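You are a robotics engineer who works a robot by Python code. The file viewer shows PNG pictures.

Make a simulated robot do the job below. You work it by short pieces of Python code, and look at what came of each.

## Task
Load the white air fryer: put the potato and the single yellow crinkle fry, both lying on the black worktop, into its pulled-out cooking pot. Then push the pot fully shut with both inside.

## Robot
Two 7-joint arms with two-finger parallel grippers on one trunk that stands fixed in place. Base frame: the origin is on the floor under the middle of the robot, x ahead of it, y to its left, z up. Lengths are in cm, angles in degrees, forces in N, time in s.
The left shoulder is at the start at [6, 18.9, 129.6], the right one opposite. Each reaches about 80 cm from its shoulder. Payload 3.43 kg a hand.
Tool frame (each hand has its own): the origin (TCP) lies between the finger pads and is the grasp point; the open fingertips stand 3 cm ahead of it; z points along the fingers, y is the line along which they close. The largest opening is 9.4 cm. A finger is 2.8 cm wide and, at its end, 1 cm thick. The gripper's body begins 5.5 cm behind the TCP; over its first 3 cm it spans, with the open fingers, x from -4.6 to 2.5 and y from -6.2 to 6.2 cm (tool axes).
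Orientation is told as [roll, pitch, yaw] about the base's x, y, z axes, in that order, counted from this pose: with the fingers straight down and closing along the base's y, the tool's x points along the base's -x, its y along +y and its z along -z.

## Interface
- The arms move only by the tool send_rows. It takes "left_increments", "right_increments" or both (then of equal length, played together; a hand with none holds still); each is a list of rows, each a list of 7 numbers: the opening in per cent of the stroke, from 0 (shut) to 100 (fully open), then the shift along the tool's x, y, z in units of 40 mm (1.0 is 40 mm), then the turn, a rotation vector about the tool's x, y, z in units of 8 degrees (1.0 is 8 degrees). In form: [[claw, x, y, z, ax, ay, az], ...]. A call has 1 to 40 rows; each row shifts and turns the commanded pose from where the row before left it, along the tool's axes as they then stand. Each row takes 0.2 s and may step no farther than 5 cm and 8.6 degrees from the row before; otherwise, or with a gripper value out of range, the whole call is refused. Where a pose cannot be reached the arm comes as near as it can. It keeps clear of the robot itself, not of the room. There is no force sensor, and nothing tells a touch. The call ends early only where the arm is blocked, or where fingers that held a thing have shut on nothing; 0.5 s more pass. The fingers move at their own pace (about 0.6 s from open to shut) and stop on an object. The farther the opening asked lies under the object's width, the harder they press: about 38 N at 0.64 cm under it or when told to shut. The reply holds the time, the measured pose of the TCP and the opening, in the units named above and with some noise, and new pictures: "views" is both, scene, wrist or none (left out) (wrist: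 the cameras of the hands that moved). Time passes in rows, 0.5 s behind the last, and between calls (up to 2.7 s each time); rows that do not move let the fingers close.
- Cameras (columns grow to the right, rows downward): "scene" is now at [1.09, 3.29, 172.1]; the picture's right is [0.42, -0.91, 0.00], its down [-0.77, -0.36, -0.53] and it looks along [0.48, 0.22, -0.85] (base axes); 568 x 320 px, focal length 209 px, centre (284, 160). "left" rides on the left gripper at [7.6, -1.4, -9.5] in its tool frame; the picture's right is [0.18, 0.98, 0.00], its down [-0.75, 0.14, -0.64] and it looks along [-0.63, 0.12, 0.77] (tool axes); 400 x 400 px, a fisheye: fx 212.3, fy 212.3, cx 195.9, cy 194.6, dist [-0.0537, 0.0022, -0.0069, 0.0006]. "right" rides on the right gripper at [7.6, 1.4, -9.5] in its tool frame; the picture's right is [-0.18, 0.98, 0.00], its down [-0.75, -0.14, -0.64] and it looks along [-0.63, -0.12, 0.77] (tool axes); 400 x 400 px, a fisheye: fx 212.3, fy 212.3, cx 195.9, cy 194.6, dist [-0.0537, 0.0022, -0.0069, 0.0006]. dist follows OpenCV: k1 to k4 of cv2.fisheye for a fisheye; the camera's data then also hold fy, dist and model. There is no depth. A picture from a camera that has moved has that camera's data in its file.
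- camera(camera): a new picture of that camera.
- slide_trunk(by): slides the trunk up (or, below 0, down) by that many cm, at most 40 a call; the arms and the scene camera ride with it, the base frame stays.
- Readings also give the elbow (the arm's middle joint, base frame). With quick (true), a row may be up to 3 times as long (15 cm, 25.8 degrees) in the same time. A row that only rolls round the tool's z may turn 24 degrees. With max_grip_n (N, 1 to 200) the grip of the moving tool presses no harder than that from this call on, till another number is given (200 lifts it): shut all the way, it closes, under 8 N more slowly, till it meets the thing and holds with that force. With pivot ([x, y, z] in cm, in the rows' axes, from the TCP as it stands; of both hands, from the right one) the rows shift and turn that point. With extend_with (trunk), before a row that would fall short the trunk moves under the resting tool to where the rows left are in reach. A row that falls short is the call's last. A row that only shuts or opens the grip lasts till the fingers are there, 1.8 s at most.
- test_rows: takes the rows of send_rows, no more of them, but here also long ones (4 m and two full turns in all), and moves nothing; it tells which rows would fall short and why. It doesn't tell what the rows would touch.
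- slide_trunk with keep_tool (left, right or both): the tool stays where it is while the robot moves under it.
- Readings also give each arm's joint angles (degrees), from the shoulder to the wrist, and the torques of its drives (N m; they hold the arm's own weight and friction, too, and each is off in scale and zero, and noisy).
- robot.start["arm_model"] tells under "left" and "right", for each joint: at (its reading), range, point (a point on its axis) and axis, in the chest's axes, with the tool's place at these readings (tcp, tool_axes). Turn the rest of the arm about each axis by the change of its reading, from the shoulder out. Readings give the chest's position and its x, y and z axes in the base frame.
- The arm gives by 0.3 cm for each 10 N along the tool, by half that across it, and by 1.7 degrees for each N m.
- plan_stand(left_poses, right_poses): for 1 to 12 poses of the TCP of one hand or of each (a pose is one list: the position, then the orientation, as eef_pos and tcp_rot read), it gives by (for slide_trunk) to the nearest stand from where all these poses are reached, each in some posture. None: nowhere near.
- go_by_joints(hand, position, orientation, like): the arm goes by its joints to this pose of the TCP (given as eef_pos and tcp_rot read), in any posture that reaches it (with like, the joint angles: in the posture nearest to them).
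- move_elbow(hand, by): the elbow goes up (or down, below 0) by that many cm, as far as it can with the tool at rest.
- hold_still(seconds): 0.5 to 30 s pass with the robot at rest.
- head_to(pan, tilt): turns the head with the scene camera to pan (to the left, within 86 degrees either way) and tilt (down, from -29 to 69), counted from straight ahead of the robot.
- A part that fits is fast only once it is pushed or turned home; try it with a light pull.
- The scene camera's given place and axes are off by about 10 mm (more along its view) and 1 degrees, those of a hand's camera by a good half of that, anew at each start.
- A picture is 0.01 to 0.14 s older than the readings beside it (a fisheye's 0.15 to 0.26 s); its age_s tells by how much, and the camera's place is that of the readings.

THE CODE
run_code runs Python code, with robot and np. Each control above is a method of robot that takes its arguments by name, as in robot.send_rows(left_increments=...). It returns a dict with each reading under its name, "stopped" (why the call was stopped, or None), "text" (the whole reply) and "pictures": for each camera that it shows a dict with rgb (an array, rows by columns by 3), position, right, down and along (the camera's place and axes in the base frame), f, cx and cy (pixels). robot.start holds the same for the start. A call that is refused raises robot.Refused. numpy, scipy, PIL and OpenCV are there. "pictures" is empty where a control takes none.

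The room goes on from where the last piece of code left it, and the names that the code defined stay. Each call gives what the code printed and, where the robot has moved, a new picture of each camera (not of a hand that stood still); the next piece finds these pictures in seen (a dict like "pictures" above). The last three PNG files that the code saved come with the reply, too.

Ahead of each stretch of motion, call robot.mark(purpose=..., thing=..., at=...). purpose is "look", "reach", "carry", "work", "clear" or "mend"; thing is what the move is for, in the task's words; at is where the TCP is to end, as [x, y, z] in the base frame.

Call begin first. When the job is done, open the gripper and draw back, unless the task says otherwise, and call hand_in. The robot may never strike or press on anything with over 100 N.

Request:
begin()

```text
The code runs in /workdir/runs/start0.
time: 0.0
left_eef_pos: [30.35, 39.69, 114.02]
left_tcp_rot: [0.0, -0.1, -0.1]
left_width: 9.42
left_joint angles: [40.4, 14.1, 18.7, 117.5, 0.0, 29.7, -40.4]
left_joint torques: [0.48, -8.56, -5.39, -4.2, -0.09, -0.1, -0.03]
left_elbow: [17.79, 28.8, 156.42]
right_eef_pos: [31.59, -25.3, 123.8]
right_tcp_rot: [0.0, 0.0, 0.0]
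right_width: 9.42
right_joint angles: [14.3, 3.5, -2.3, 134.3, 0.0, 44.4, -14.3]
right_joint torques: [0.02, -7.79, -6.89, -5.17, -0.09, -0.11, -0.02]
right_elbow: [10.82, -20.21, 161.01]
trunk travel left (down, up): [-86.8, 12.2]
chest position: [0.16, 0.02, 129.5]
chest axes: [[1.0, 0.0, -0.0008], [0.0, 1.0, -0.0004], [0.0008, 0.0004, 1.0]]
head pan, tilt: [24.8, 58.1]
at 0 s; pictures: scene, right, left
```

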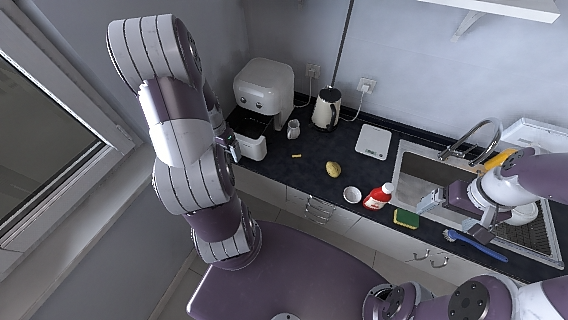

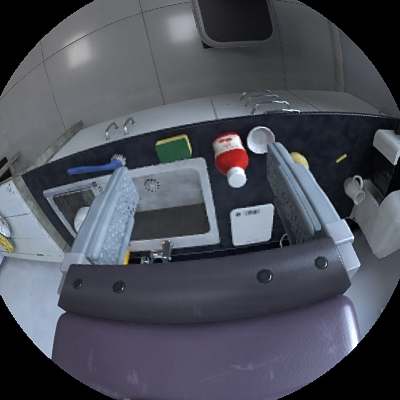

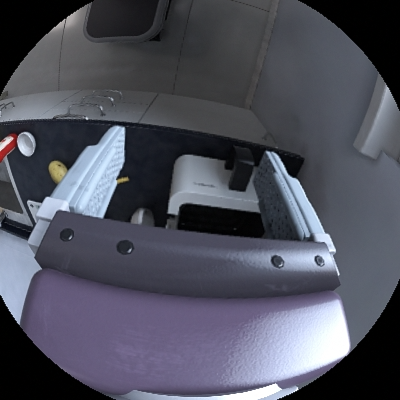

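```python
from PIL import Image
import cv2
S=robot.start
print(S.keys())
for k,p in S['pictures'].items():
    print(k,{a:b for a,b in p.items() if a!='rgb'})
print(S['arm_model'])
def save(p,name,box=None,k=3):
    im=Image.fromarray(p['rgb'] if isinstance(p,dict) else p)
    if box: im=im.crop(box)
    im=im.resize((int(im.width*k),int(im.height*k)),Image.BICUBIC); im.save(name)
save(S['pictures']['scene'],'a.png',(200,40,420,240),5)
save(S['pictures']['left'],'b.png',None,3)
save(S['pictures']['right'],'c.png',None,3)
```

```text
dict_keys(['stopped', 'text', 'time', 'left_eef_pos', 'left_tcp_rot', 'left_width', 'left_joint angles', 'left_joint torques', 'left_elbow', 'right_eef_pos', 'right_tcp_rot', 'right_width', 'right_joint angles', 'right_joint torques', 'right_elbow', 'trunk travel left (down, up)', 'chest position', 'chest axes', 'head pan, tilt', 'pictures', 'arm_model'])
scene {'position': array([  1.09,   3.29, 172.1 ]), 'right': array([ 4.199e-01, -9.076e-01,  1.000e-04]), 'down': array([-0.7713, -0.3569, -0.527 ]), 'along': array([ 0.4783,  0.2212, -0.8499]), 'f': 208.8, 'cx': 284.0, 'cy': 160.0, 'age_s': 0.043}
right {'position': array([ 23.91, -23.86, 133.42]), 'right': array([ 0.1847,  0.9828, -0.0012]), 'down': array([ 0.7536, -0.1408,  0.642 ]), 'along': array([ 0.6308, -0.1196, -0.7667]), 'f': 212.3, 'cx': 195.9, 'cy': 194.6, 'fy': 212.3, 'dist': array([-0.0537,  0.0022, -0.0069,  0.0006]), 'model': 'fisheye', 'age_s': 0.235}
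left {'position': array([ 22.64,  38.17, 123.59]), 'right': array([-0.1832,  0.983 ,  0.0018]), 'down': array([0.7539, 0.1394, 0.6421]), 'along': array([ 0.631 ,  0.1191, -0.7666]), 'f': 212.3, 'cx': 195.9, 'cy': 194.6, 'fy': 212.3, 'dist': array([-0.0537,  0.0022, -0.0069,  0.0006]), 'model': 'fisheye', 'age_s': 0.172}
{'left': {'at': [40.37, 14.13, 18.7, 117.47, 0.0, 29.7, -40.37], 'range': [[-129.0, 129.0], [-18.0, 155.0], [-26.0, 95.0], [2.0, 147.0], [-164.0, 164.0], [-115.0, 55.0], [-172.0, 172.0]], 'point': [[5.91, 18.83, -9.95], [5.9, 18.83, 0.05], [8.84, 21.33, 15.45], [17.61, 28.79, 26.92], [23.18, 33.52, 21.13], [30.13, 39.43, 5.16], [30.14, 39.43, -1.84]], 'axis': [[-0.0008, -0.0004, 1.0], [-0.6478, 0.7618, -0.0002], [-0.6478, 0.7618, -0.0002], [-0.6478, 0.7618, -0.0002], [-0.3781, -0.3213, 0.8682], [-0.6477, 0.7619, -0.0001], [-0.0008, -0.0005, 1.0]], 'slides': [False, False, False, False, False, False, False], 'tcp': [30.15, 39.44, -15.34], 'tool_axes': [[-1.0, 0.0001, -0.0008], [0.0001, 1.0, 0.0005], [0.0008, 0.0005, -1.0]]}, 'right': {'at': [14.32, 3.54, -2.31, 134.34, -0.01, 44.43, -14.32], 'range': [[-129.0, 129.0], [-18.0, 155.0], [-26.0, 95.0], [2.0, 147.0], [-164.0, 164.0], [-115.0, 55.0], [-172.0, 172.0]], 'point': [[5.91, -18.94, -9.96], [5.9, -18.94, 0.04], [6.84, -19.19, 15.88], [10.52, -20.14, 31.68], [18.79, -22.25, 27.93], [31.27, -25.43, 14.81], [31.28, -25.43, 7.81]], 'axis': [[0.0008, 0.0004, -1.0], [0.2474, 0.9689, 0.0006], [0.2474, 0.9689, 0.0006], [0.2474, 0.9689, 0.0006], [0.6788, -0.1729, -0.7137], [0.2473, 0.9689, 0.0006], [0.0007, 0.0004, -1.0]], 'slides': [False, False, False, False, False, False, False], 'tcp': [31.29, -25.42, -5.69], 'tool_axes': [[-1.0, 0.0, -0.0007], [0.0, 1.0, 0.0004], [0.0007, 0.0004, -1.0]]}}
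at 0 s; pictures: a.png, b.png, c.png
```

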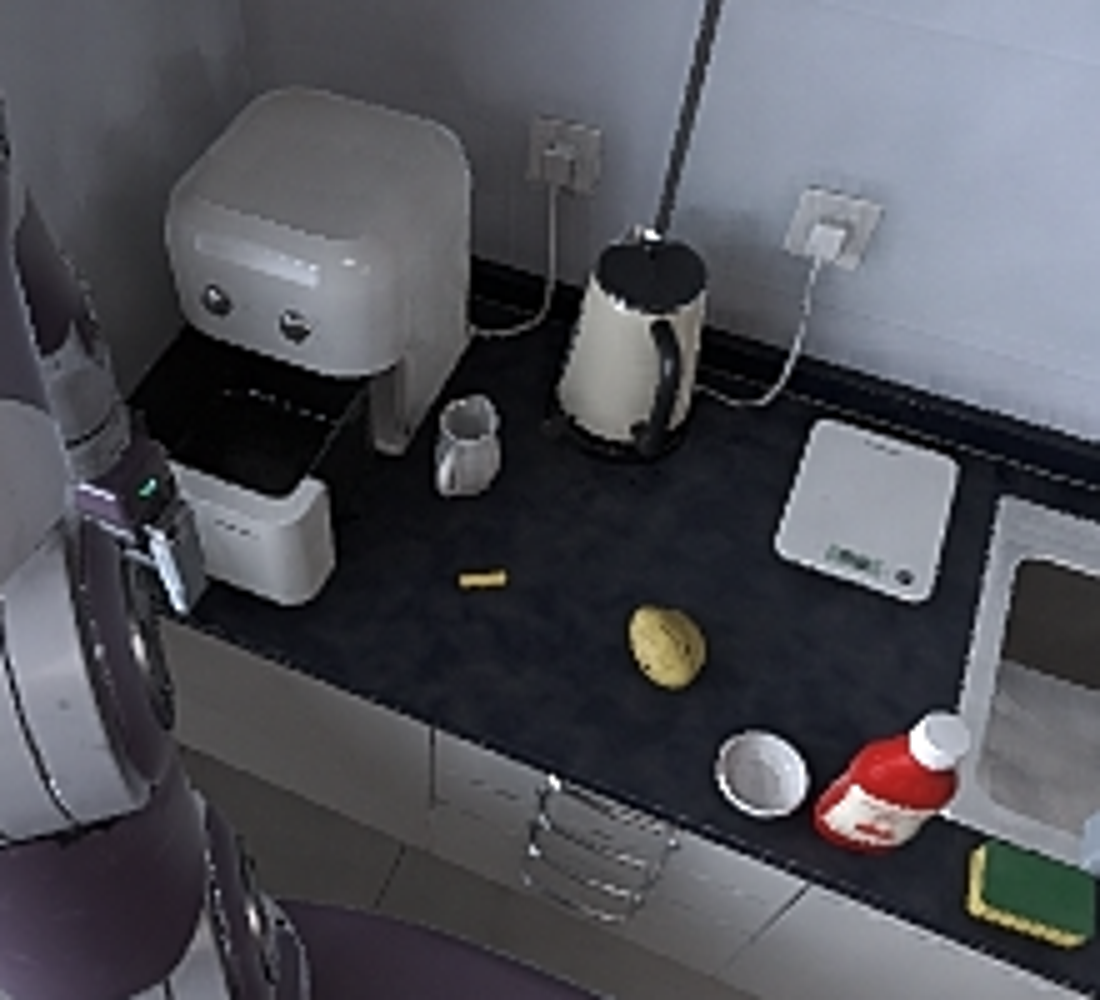

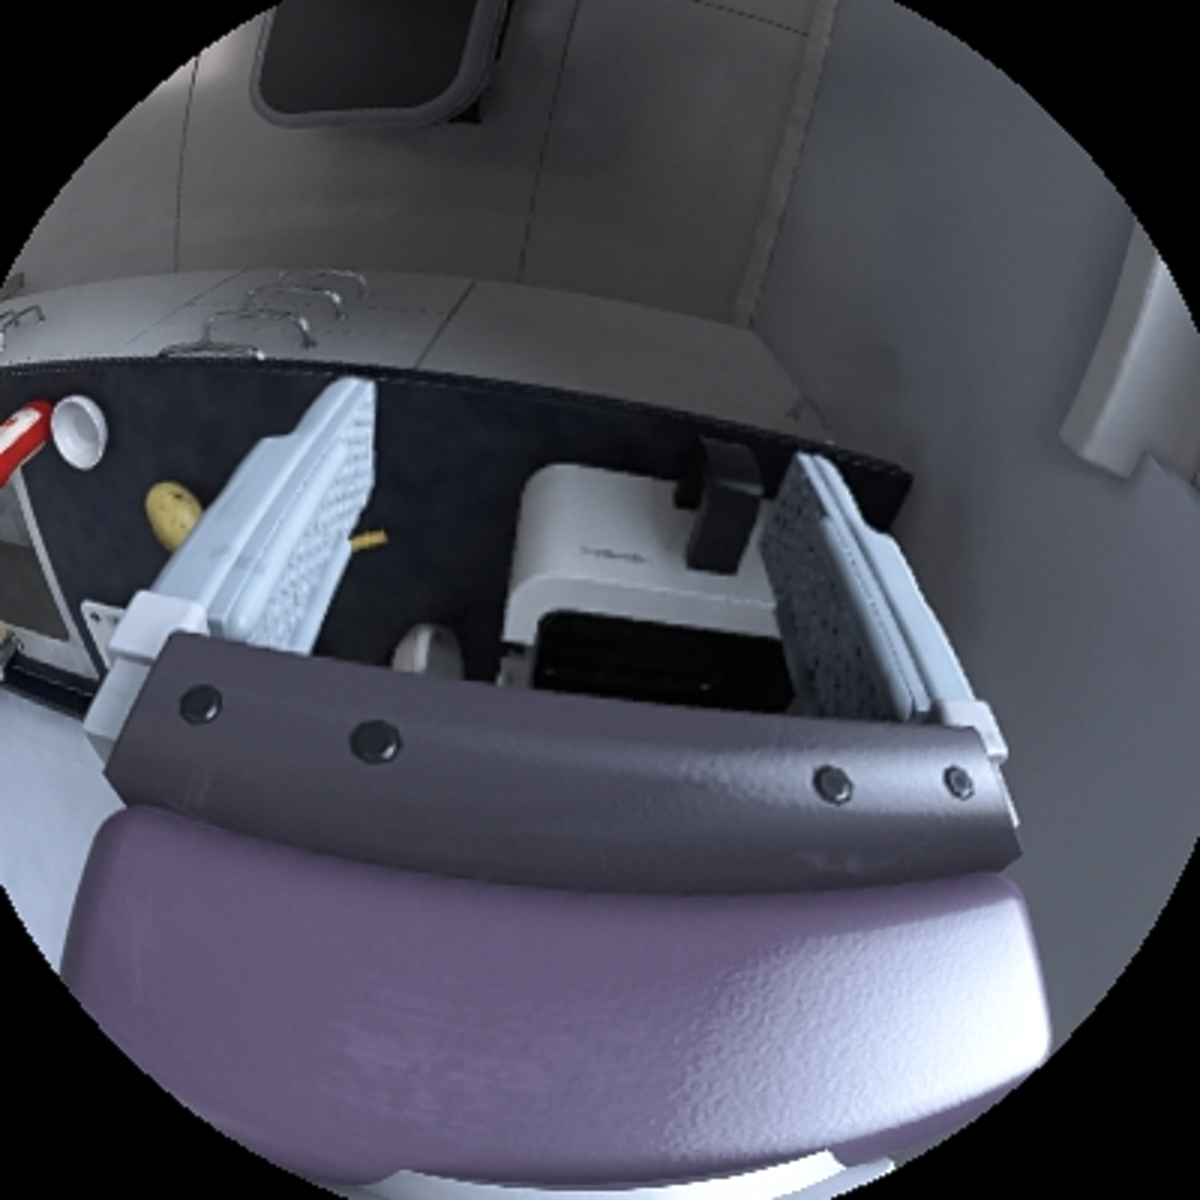

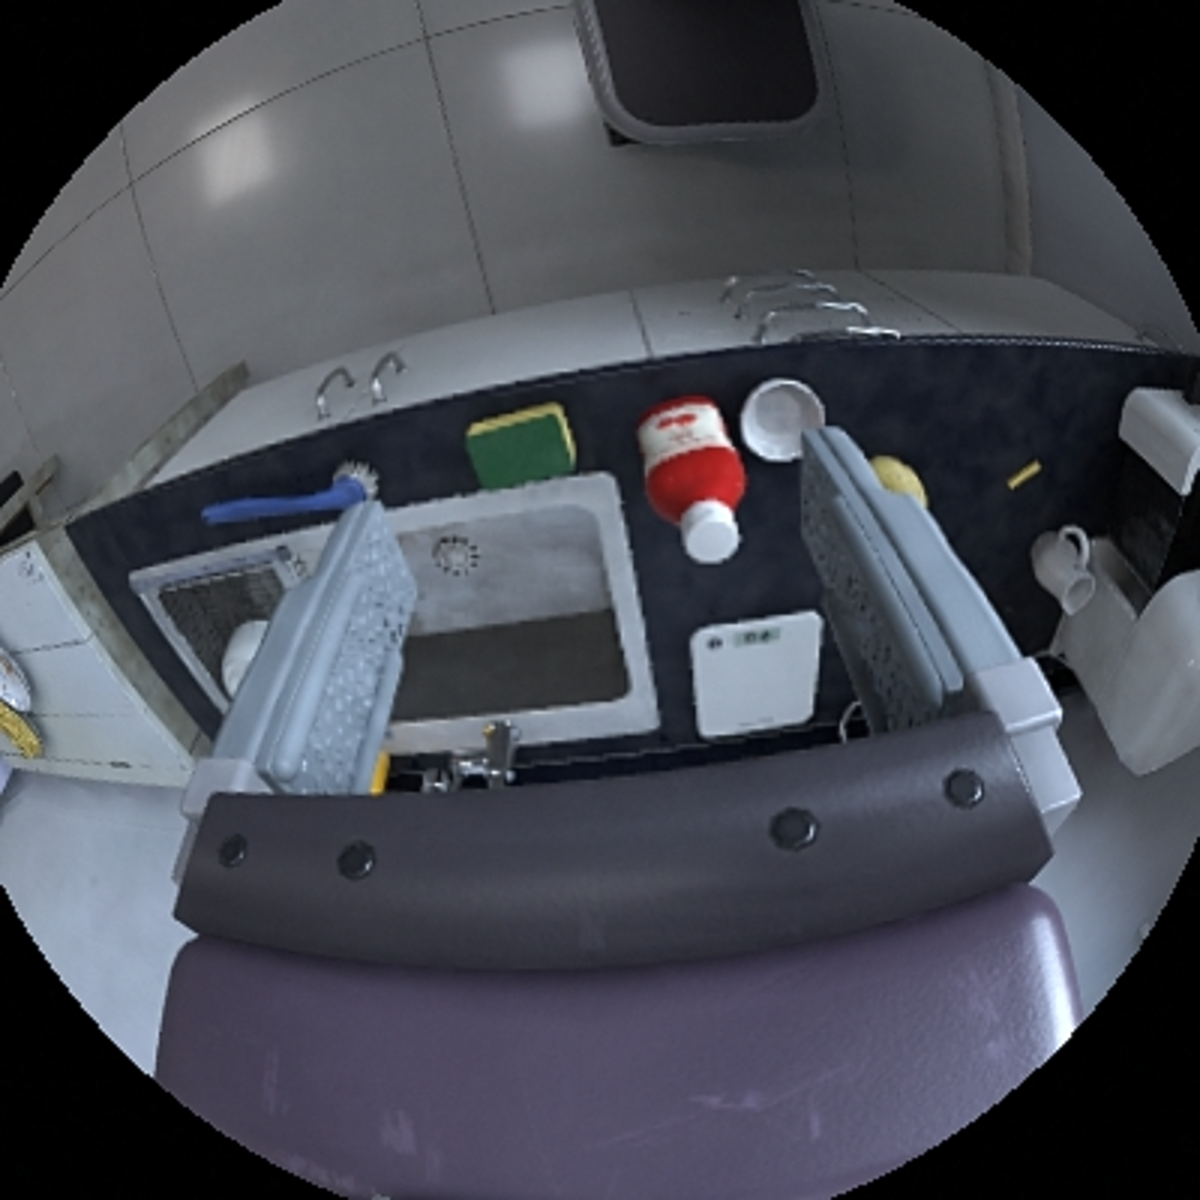

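```python
from scipy.spatial.transform import Rotation as Rot
def ray(p,u,v):
    if p.get('model')=='fisheye':
        K=np.array([[p['f'],0,p['cx']],[0,p['fy'],p['cy']],[0,0,1]])
        x=(u-p['cx'])/p['f'];y=(v-p['cy'])/p['fy'];rd=np.hypot(x,y);th=rd;k=p['dist']
        for _ in range(30):
            th=rd/(1+k[0]*th**2+k[1]*th**4+k[2]*th**6+k[3]*th**8)
        d=np.array([np.sin(th)*x/rd,np.sin(th)*y/rd,np.cos(th)])
    else:
        d=np.array([(u-p['cx'])/p['f'],(v-p['cy'])/p['f'],1])
    D=d[0]*np.array(p['right'])+d[1]*np.array(p['down'])+d[2]*np.array(p['along'])
    return np.array(p['position'],float),D/np.linalg.norm(D)
def proj(p,X):
    X=np.array(X,float)-p['position'];x,y,z=X@p['right'],X@p['down'],X@p['along']
    if p.get('model')=='fisheye':
        r=np.hypot(x,y);th=np.arctan2(r,z);k=p['dist'];rd=th*(1+k[0]*th**2+k[1]*th**4+k[2]*th**6+k[3]*th**8)
        return np.array([p['cx']+p['f']*rd*x/r,p['cy']+p['fy']*rd*y/r])
    return np.array([p['cx']+p['f']*x/z,p['cy']+p['f']*y/z])
def tri(*obs):
    A=np.zeros((3,3));b=np.zeros(3);rs=[ray(*o) for o in obs]
    for o,d in rs:
        M=np.eye(3)-np.outer(d,d);A+=M;b+=M@o
    X=np.linalg.solve(A,b)
    return X.round(2),[round(float(np.linalg.norm(np.cross(X-o,d))),2) for o,d in rs]
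def onz(p,u,v,z):
    o,d=ray(p,u,v);return (o+d*(z-o[2])/d[2]).round(2)
P0=S['pictures'];sc,L0,R0=P0['scene'],P0['left'],P0['right']
def s5(u,v): return (sc,200+u/5-.5,40+v/5-.5)
def l3(u,v): return (L0,u/3-.5,v/3-.5)
def r3(u,v): return (R0,u/3-.5,v/3-.5)
print('fry',tri(s5(483,579),r3(1024,475)))
print('fry end left',tri(s5(460,580),r3(1039,465),l3(386,537)))
print('bowl',tri(s5(762,773),r3(783,420),l3(79,432)))
print('potato',tri(s5(667,646),l3(175,517),r3(895,490)))
print('cap',tri(s5(942,737),r3(712,540)))
print('scale button',tri(s5(904,577),r3(714,643),l3(94,617)))
print('sponge',tri(s5(1035,888),r3(520,452)))
print('pot front right top',tri(s5(322,478),l3(505,640),r3(1180,492)))
print('logo',tri(s5(235,528),l3(614,555)))
```

```text
fry (array([62.11, 23.57, 75.95]), [1.16, 1.16])
fry end left (array([60.23, 25.53, 76.23]), [0.76, 1.49, 0.8])
bowl (array([ 50.32, -10.11,  78.57]), [0.37, 1.4, 1.07])
potato (array([59.58,  2.42, 79.09]), [0.39, 1.21, 1.54])
cap (array([ 50.73, -19.91,  96.29]), [0.93, 0.93])
scale button (array([ 78.93, -18.58,  78.37]), [0.78, 1.67, 1.25])
sponge (array([ 52.07, -36.68,  75.08]), [0.74, 0.74])
pot front right top (array([55.29, 38.51, 92.24]), [0.59, 0.7, 0.97])
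logo (array([47.09, 44.44, 90.47]), [0.02, 0.02])
at 0 s; pictures: none, as the robot has not moved
```

```python
def avg(cam,n=6):
    ps=[robot.camera(camera=cam)['pictures'][cam] for _ in range(n)]
    p=dict(ps[-1]); p['rgb']=np.mean([q['rgb'].astype(float) for q in ps],0).round().astype(np.uint8)
    for k in ['position','right','down','along']: p[k]=np.mean([q[k] for q in ps],0)
    return p
def gam(p,g=0.55):
    a=p['rgb'] if isinstance(p,dict) else p
    return (255*(a/255.)**g).astype(np.uint8)
scA=avg('scene');LA=avg('left');RA=avg('right')
save(gam(scA),'a.png',(215,50,345,180),8)
save(gam(LA),'b.png',(100,110,320,250),5)
save(gam(RA),'c.png',(260,100,400,270),7)
print(scA['position'],LA['position'],RA['position'])
```

```text
[  1.09   3.29 172.1 ] [ 22.64  38.17 123.59] [ 23.91 -23.86 133.42]
at 0 s; pictures: a.png, b.png, c.png
```

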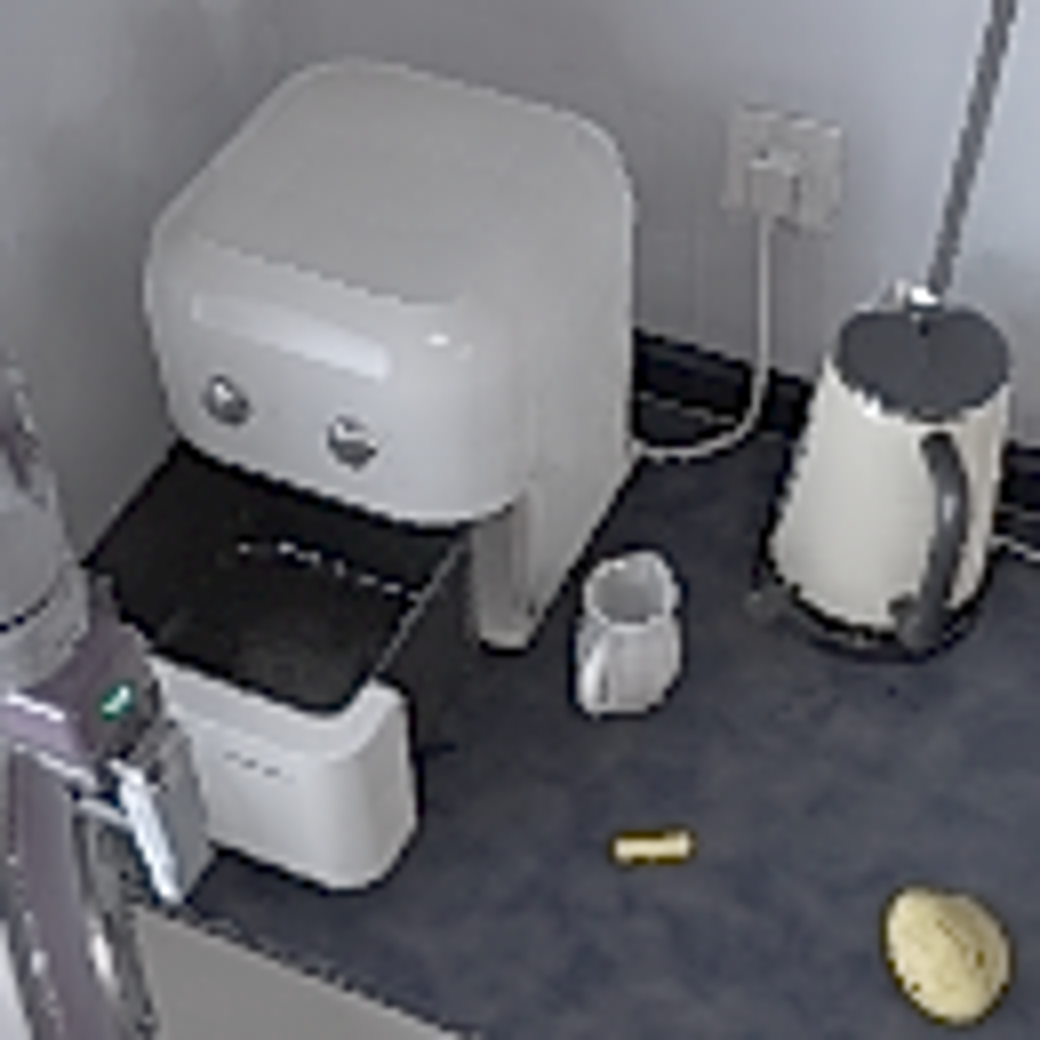

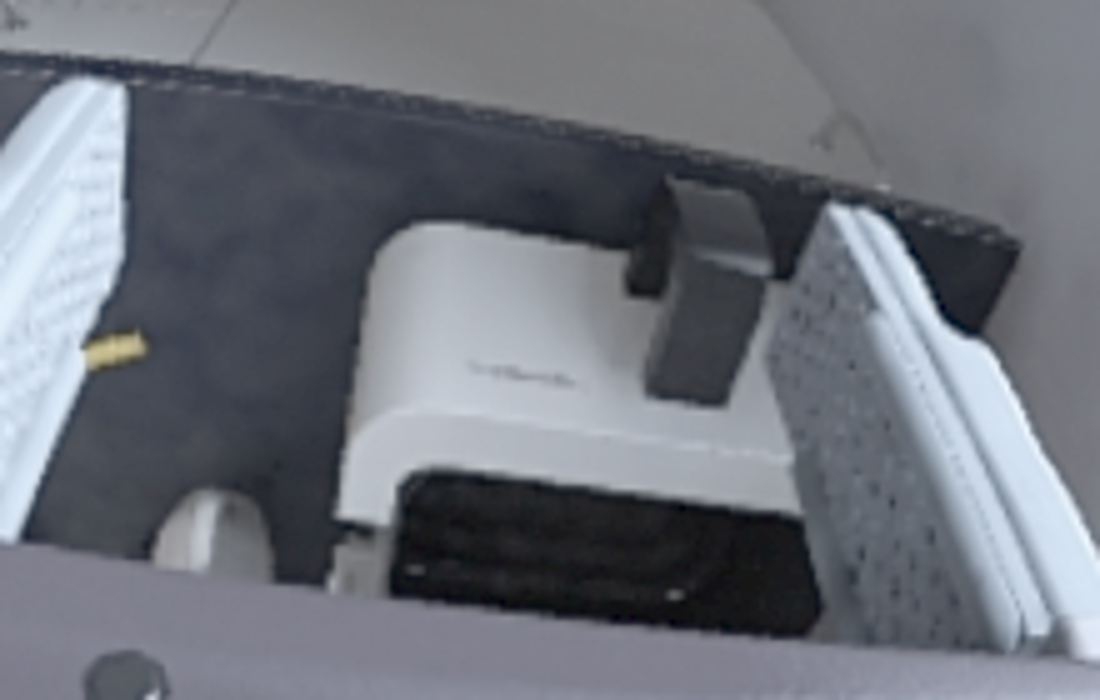

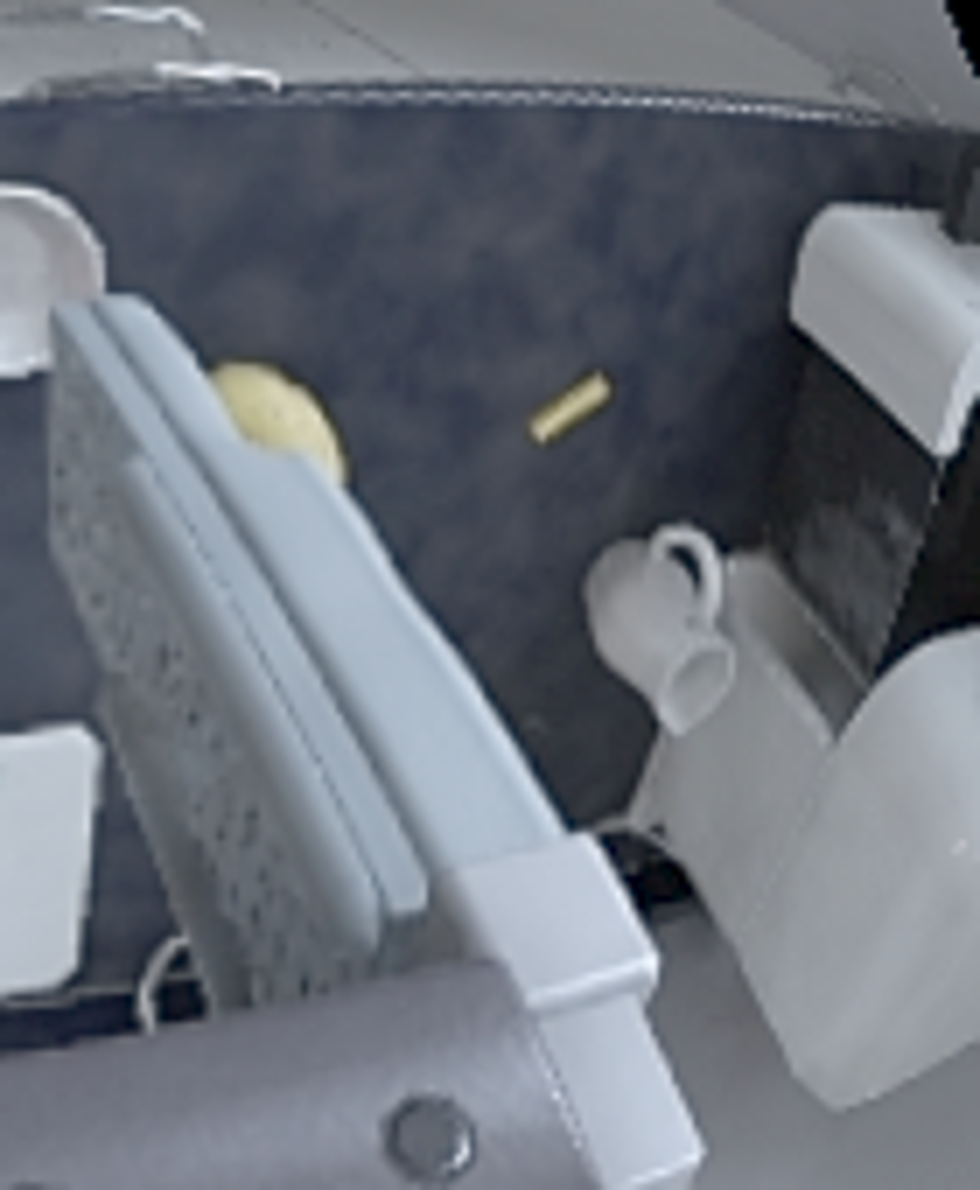

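```python
save(gam(scA),'a.png',(270,110,530,280),5)
save(gam(LA),'b.png',(0,70,170,250),7)
save(gam(RA),'c.png',(90,70,330,270),5)
```

```text
at 0 s; pictures: a.png, b.png, c.png
```

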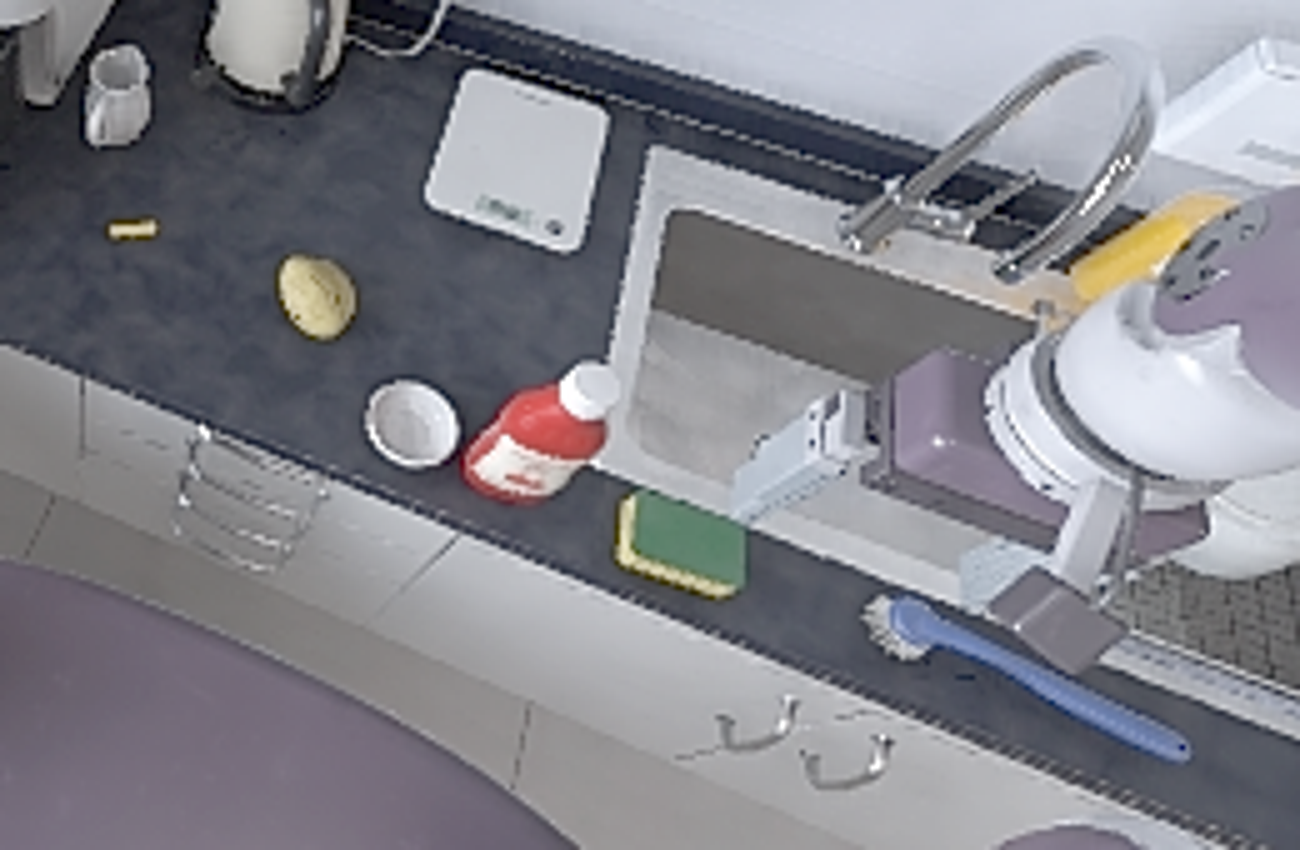

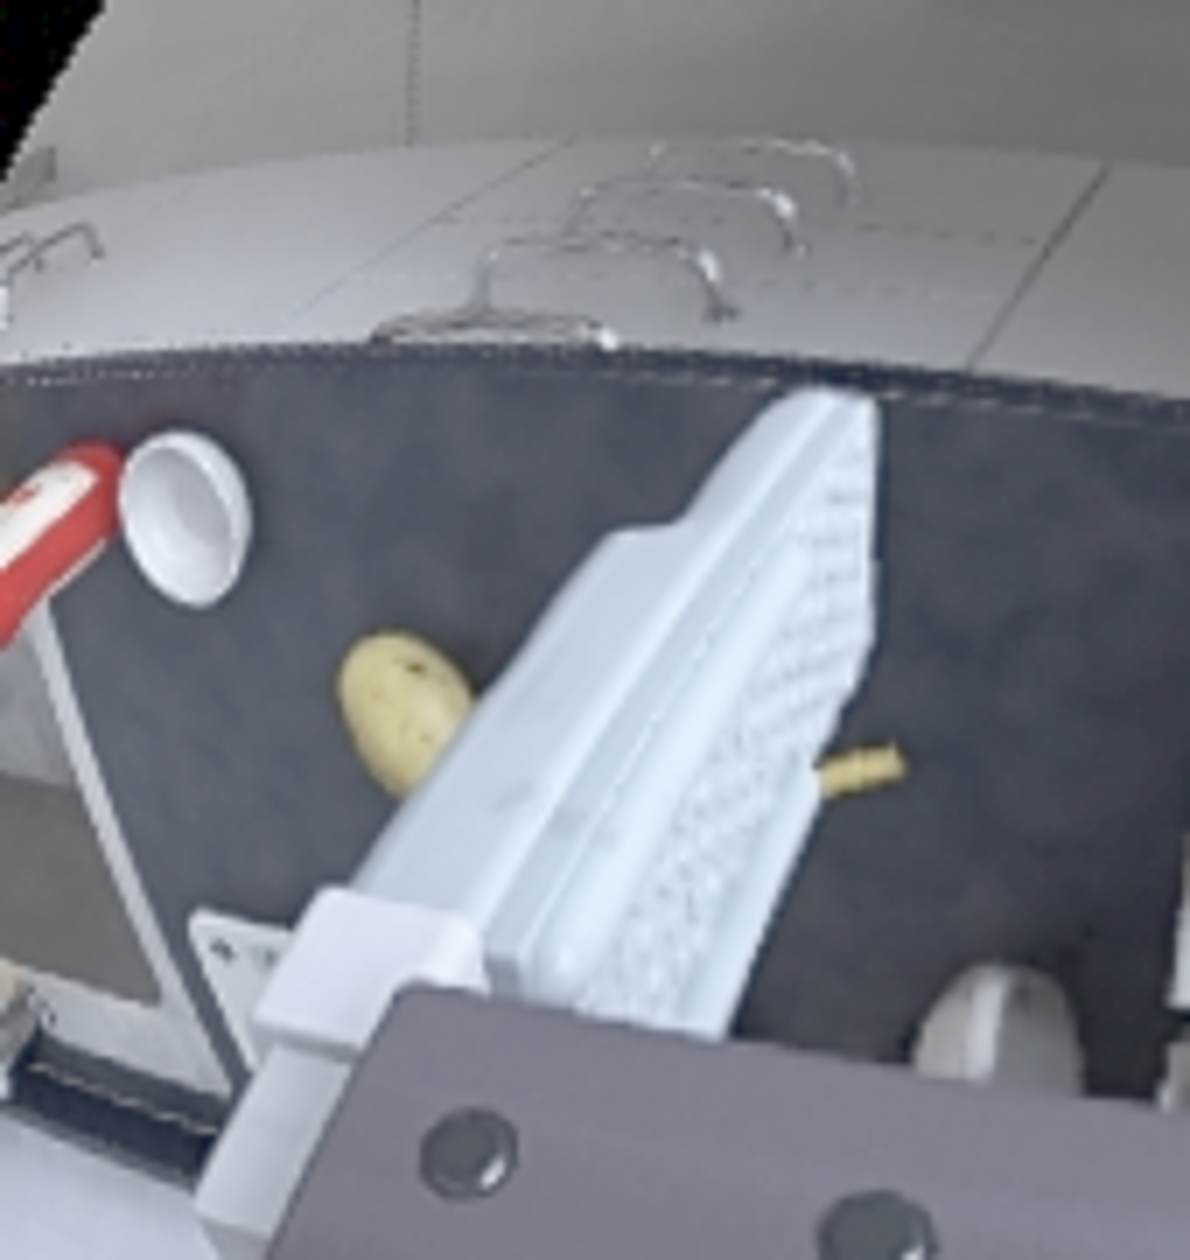

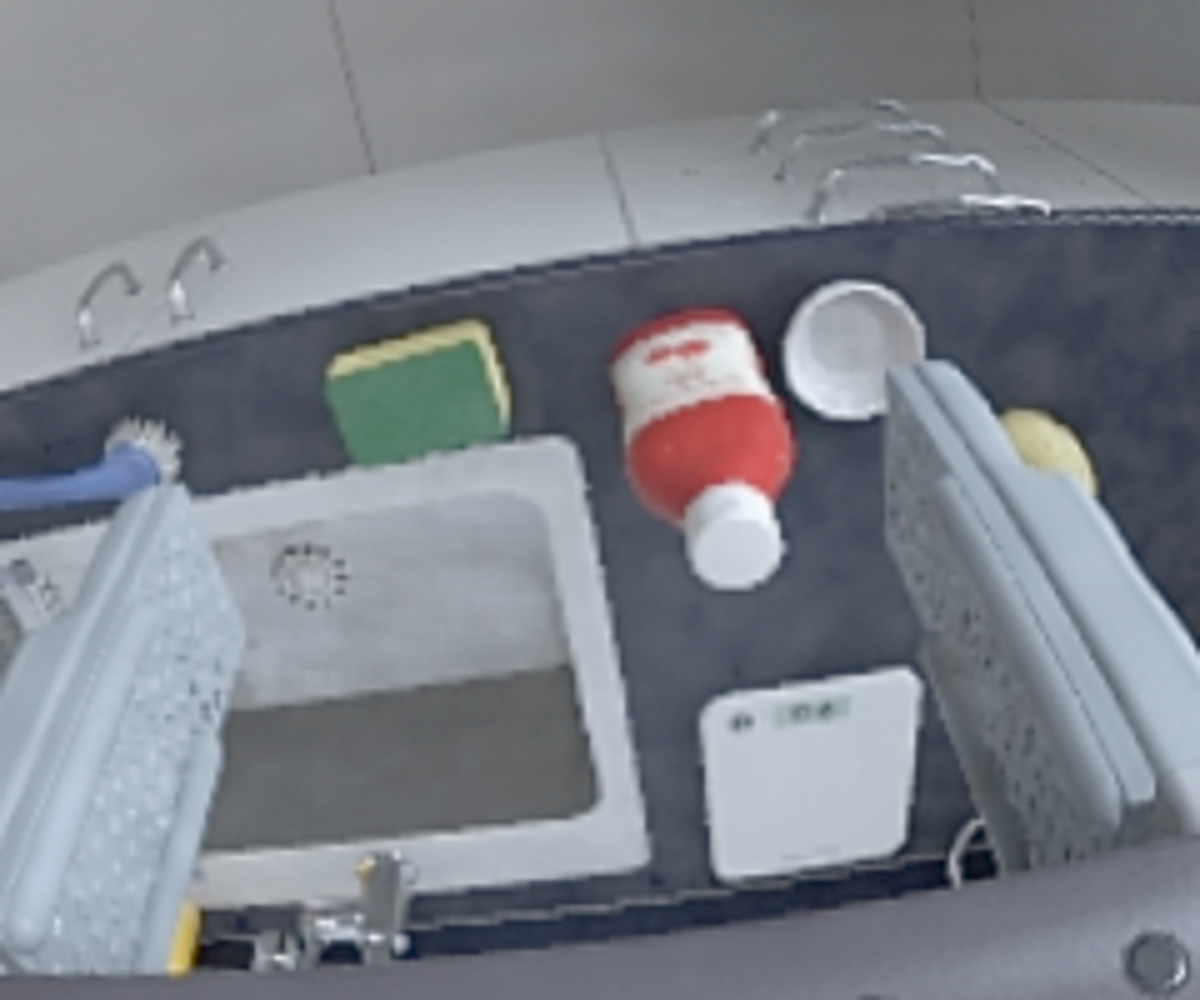

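```python
from scipy.optimize import least_squares
def corr(p,c):
    q=dict(p);B=np.array([p['right'],p['down'],p['along']]).T
    B2=B@Rot.from_rotvec(np.radians(c[3:])).as_matrix()
    q['position']=np.array(p['position'])+B@c[:3];q['right'],q['down'],q['along']=B2.T
    return q
def mk(cam,p,x0,y0,k):
    return lambda u,v:(cam,p,x0+u/k-.5,y0+v/k-.5)
s8=mk('scene',scA,215,50,8);l5=mk('left',LA,100,110,5);r7=mk('right',RA,260,100,7)
sb=mk('scene',scA,270,110,5);l7=mk('left',LA,0,70,7);r5=mk('right',RA,90,70,5);R3=mk('right',RA,0,0,3);L3=mk('left',LA,0,0,3)
pts={
'fryL':[s8(614,850),l5(146,344),r7(603,383)],
'fryR':[s8(691,845),r7(534,433)],
'bowl':[sb(412,422),l7(186,520),r5(854,351)],
'btn':[sb(554,227),l7(224,949),r5(741,721)],
'sinkc':[sb(651,146),l7(232,1100),r5(651,866)],
'cap':[sb(595,388),r5(736,551)],
'sponge1':[sb(636,490),r5(506,433)],
'sponge2':[sb(742,586),r5(328,381)],
'brush':[sb(1190,751),R3(202,516)],
'potR':[s8(393,682),l5(340,520),r7(943,457)],
'logo':[s8(252,765),l5(524,375)],
'jug':[s8(632,590),r7(700,682)],
'disp':[sb(503,211),r5(811,711)],
'hand1':[sb(790,699),r5(182,319)],
'hand2':[sb(884,737),r5(90,345)],
'fryerfoot':[s8(526,644),r7(728,556)],
'fryercorner':[s8(527,497),r7(832,748)],
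}
def ba(pts,extra=None,verbose=True):
    names=list(pts);cams=['scene','left','right']
    X0=np.array([tri(*[o[1:] for o in pts[n]])[0] for n in names])
    sig={'scene':[.7,.7,1.2,.7,.7,.7],'left':[.35,.35,.5,.4,.4,.4],'right':[.35,.35,.5,.4,.4,.4]}
    def f(x):
        C=dict(zip(cams,x[:18].reshape(3,6)));X=dict(zip(names,x[18:].reshape(-1,3)));r=[]
        for n in names:
            for cam,p,u,v in pts[n]: r+=list((proj(corr(p,C[cam]),X[n])-[u,v])/0.6)
        for c in cams: r+=list(C[c]/sig[c])
        if extra: r+=list(extra(C,X))
        return np.array(r)
    o=least_squares(f,np.r_[np.zeros(18),X0.ravel()],loss='soft_l1',f_scale=2)
    C=dict(zip(cams,o.x[:18].reshape(3,6)));X=dict(zip(names,o.x[18:].reshape(-1,3)))
    sd=np.sqrt(np.diag(np.linalg.inv(o.jac.T@o.jac)))
    if verbose:
        for c in cams: print(c,C[c].round(2))
        for i,n in enumerate(names): print(n,X[n].round(2),sd[18+3*i:21+3*i].round(1),[round(float(np.linalg.norm(proj(corr(p,C[cam]),X[n])-[u,v])),1) for cam,p,u,v in pts[n]])
    return C,X
C,X=ba(pts)
def Z(o,z): return onz(corr(o[1],C[o[0]]),o[2],o[3],z)
def T(*obs): return tri(*[(corr(o[1],C[o[0]]),o[2],o[3]) for o in obs])
```

```text
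scene [ 0.14 -0.11 -0.22  0.24  0.38  0.16]
left [ 0.    0.42 -0.12 -0.37 -0.05 -0.54]
right [-0.07 -0.47  0.15  0.56 -0.1  -0.27]
fryL [60.54 25.38 75.93] [0.8 0.5 0.9] [0.2, 0.2, 0.1]
fryR [62.94 20.57 76.26] [1.  0.6 1.2] [0.2, 0.1]
bowl [ 50.58 -10.43  78.76] [0.6 0.5 0.8] [0.4, 0.3, 0.2]
btn [ 79.61 -18.9   78.07] [1.  0.6 1. ] [0.2, 0.1, 0.0]
sinkc [ 97.07 -27.3   76.84] [1.4 0.7 1.1] [0.3, 0.0, 0.3]
cap [ 49.96 -20.29  97.23] [0.8 0.4 1. ] [0.5, 0.2]
sponge1 [ 52.54 -31.07  79.26] [1.  0.6 1.7] [0.1, 0.1]
sponge2 [ 45.79 -39.35  82.52] [1.1 0.9 2.3] [0.0, 0.0]
brush [ 49.84 -77.58  76.69] [1.9 3.4 3.7] [0.3, 0.3]
potR [55.17 38.23 92.84] [0.8 0.4 0.8] [0.8, 0.2, 0.1]
logo [48.48 44.73 89.66] [1.1 0.6 1.5] [0.1, 0.0]
jug [73.89 30.31 86.09] [1.1 0.7 1.1] [0.4, 0.3]
disp [ 80.04 -13.5   77.6 ] [1.3 0.6 1.3] [0.2, 0.1]
hand1 [ 49.97 -59.04  53.33] [1.8 2.4 4.7] [0.0, 0.0]
hand2 [ 49.6  -67.56  54.61] [2.3 3.5 6. ] [0.0, 0.0]
fryerfoot [71.83 37.54 78.68] [1.2 0.9 1.3] [0.9, 0.6]
fryercorner [74.16 37.84 92.44] [1.2 0.9 1. ] [1.1, 0.8]
at 0 s; pictures: none, as the robot has not moved
```

```python
def projN(p,X):
    X=X-p['position'];x,y,z=X@p['right'],X@p['down'],X@p['along']
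    if p.get('model')=='fisheye':
        r=np.hypot(x,y)+1e-9;th=np.arctan2(r,z);k=p['dist'];rd=th*(1+k[0]*th**2+k[1]*th**4+k[2]*th**6+k[3]*th**8)
        return p['cx']+p['f']*rd*x/r,p['cy']+p['fy']*rd*y/r
    return p['cx']+p['f']*x/z,p['cy']+p['f']*y/z
def ortho(p,z,xr,yr,k=20,g=.55,step=5):
    xs=np.arange(xr[1],xr[0],-1/k);ys=np.arange(yr[1],yr[0],-1/k)
    Y,Xx=np.meshgrid(ys,xs);W=np.stack([Xx,Y,np.full_like(Y,z)],-1)
    u,v=projN(p,W);im=cv2.remap(gam(p,g),u.astype('f'),v.astype('f'),cv2.INTER_CUBIC)
    ov=im.copy()
    for x in range(int(np.ceil(xr[0]/step)*step),int(xr[1])+1,step):
        r=int((xr[1]-x)*k);cv2.line(ov,(0,r),(im.shape[1],r),(0,255,255),1);cv2.putText(im,'x%d'%x,(2,r-2),0,.5,(255,255,0),1);cv2.putText(ov,'x%d'%x,(2,r-2),0,.5,(255,255,0),1)
    for y in range(int(np.ceil(yr[0]/step)*step),int(yr[1])+1,step):
        c=int((yr[1]-y)*k);cv2.line(ov,(c,0),(c,im.shape[0]),(0,255,255),1);cv2.putText(im,'y%d'%y,(c+2,12),0,.5,(255,255,0),1);cv2.putText(ov,'y%d'%y,(c+2,12),0,.5,(255,255,0),1)
    return cv2.addWeighted(im,.65,ov,.35,0)
scC=corr(scA,C['scene']);LC=corr(LA,C['left']);RC=corr(RA,C['right'])
save(np.hstack([ortho(p,92.7,(35,85),(30,70),16,.45) for p in (scC,LC)]),'a.png',k=1)
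save(np.hstack([ortho(p,79,(50,70),(-8,12),25,step=2) for p in (scC,LC,RC)]),'b.png',k=1)
save(np.hstack([ortho(p,76.5,(52,72),(14,34),25,step=2) for p in (scC,LC,RC)]),'c.png',k=1)
```

```text
at 0 s; pictures: a.png, b.png, c.png
```

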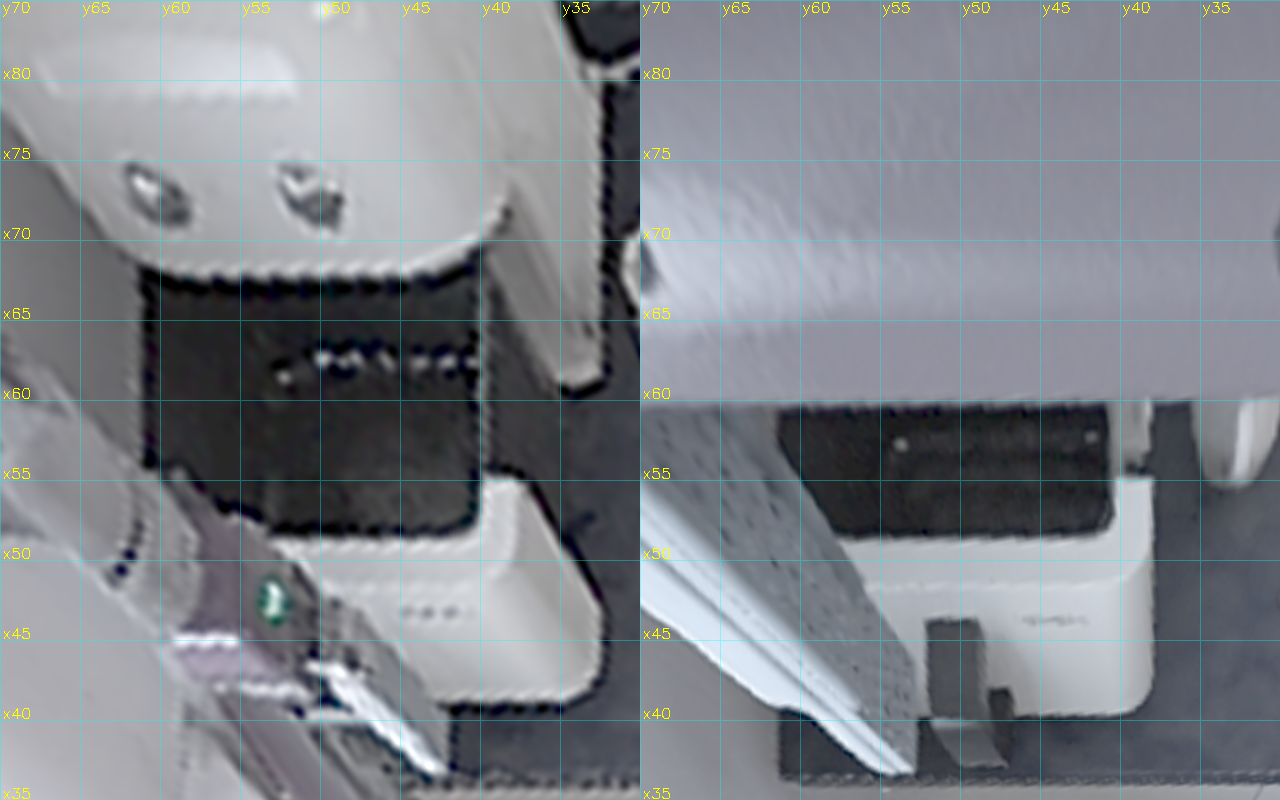

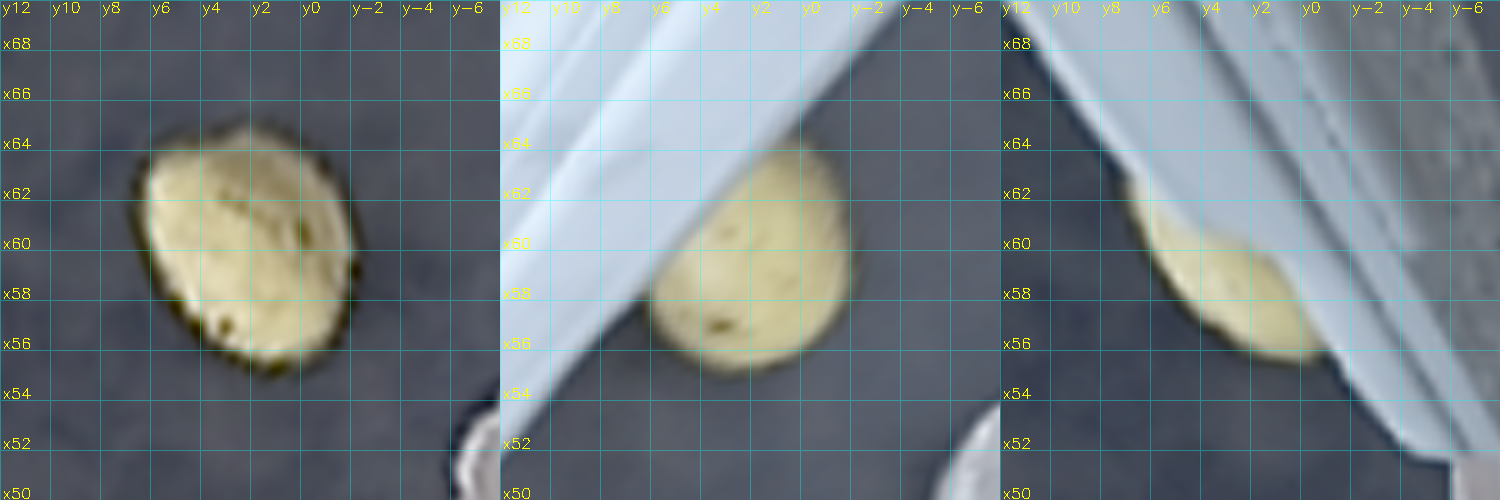

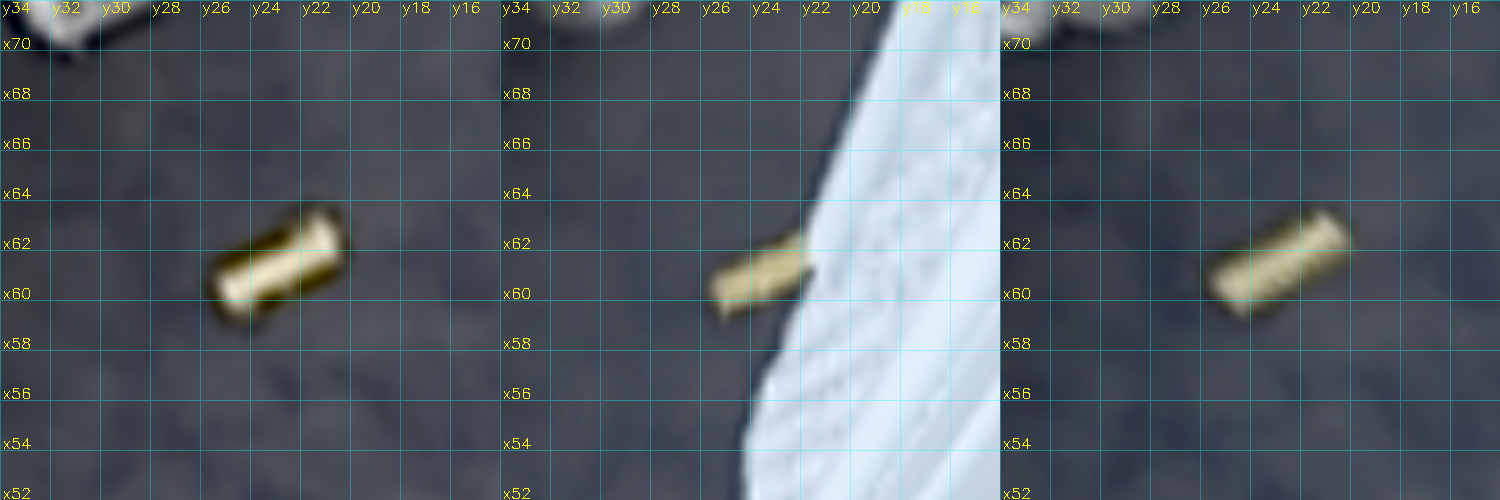

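```python
save(gam(scA),'a.png',(405,140,545,260),9)
tr=np.array(S['right_eef_pos'])
for n,uv,z in [('cam',(985,610),135),('cam',(1035,567),136),('cam',(1128,625),136),('cam',(1080,675),135),('body',(893,380),133),('body',(945,350),136),('body',(893,460),133),('body',(1205,535),136),('body',(1205,505),136),('dark',(865,478),130),('flange',(985,400),138),('tipL',(733,515),120.8),('tipL2',(737,478),120.8)]:
    print(n,(Z(sb(*uv),z)-tr).round(1))
print('wall',Z(l5(1020,250),76),Z(l5(980,330),76),'edge',Z(l5(400,110),76))
print('handle',Z(l5(648,398),89),Z(l5(725,405),89),Z(l5(682,253),89),Z(l5(768,278),89))
print('pot bottom front',Z(l5(500,227),77.5),Z(s8(280,872),77.5),Z(l5(500,227),78.5),Z(s8(280,872),78.5))
R0m=np.diag([-1.,1,-1])
def rot(rpy): return Rot.from_euler('xyz',rpy,degrees=True).as_matrix()@R0m
def rpy(R): return Rot.from_matrix(R@R0m).as_euler('xyz',degrees=True)
def ori(yaw,tilt,az):
    # fingers lean by tilt toward azimuth az
    a=np.radians(az);ax=np.array([np.sin(a),-np.cos(a),0])
    return Rot.from_rotvec(ax*np.radians(tilt)).as_matrix()@rot([0,0,yaw])
def pose(p,R): return [float(v) for v in list(p)+list(rpy(R))]
print(ori(0,20,0).round(2))
for n,ps in {'potato':[pose([60,2.3,80],ori(30,0,0))],'potato15':[pose([60,2.3,80],ori(30,15,30))],'fry':[pose([61.5,23,79],ori(-63,0,0))],'fry10':[pose([61.5,23,79],ori(-63,10,-63))],'pot':[pose([61,48,84],ori(30,15,30))],'pot2':[pose([60,48,84],ori(-63,15,30))]}.items():
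    print(n,robot.plan_stand(left_poses=ps)['text'])
```

```text
cam [-9.2  3.  11.2]
cam [-7.5  2.1 12.2]
cam [-8.3 -0.7 12.2]
cam [-10.3   0.1  11.2]
body [0.5 5.  9.2]
body [ 0.4  5.  12.2]
body [-3.2  4.9  9.2]
body [-3.7 -3.5 12.2]
body [-2.5 -3.6 12.2]
dark [-2.5  4.1  6.2]
flange [-2.9  4.9 14.2]
tipL [-1.3  4.9 -3. ]
tipL2 [ 0.8  4.9 -3. ]
wall [43.87 73.57 76.  ] [49.72 73.57 76.  ] edge [43.84 37.96 76.  ]
handle [49.15 50.33 89.  ] [48.85 53.78 89.  ] [41.93 49.62 89.  ] [42.26 53.4  89.  ]
pot bottom front [48.64 43.89 77.5 ] [48.44 44.64 77.5 ] [48.09 43.76 78.5 ] [47.94 44.2  78.5 ]
[[-0.94  0.    0.34]
 [ 0.    1.    0.  ]
 [-0.34  0.   -0.94]]
potato by: None
potato15 by: -30.0
fry by: None
fry10 by: -30.0
pot by: None
pot2 by: -20.0
at 0 s; pictures: scene, a.png
```

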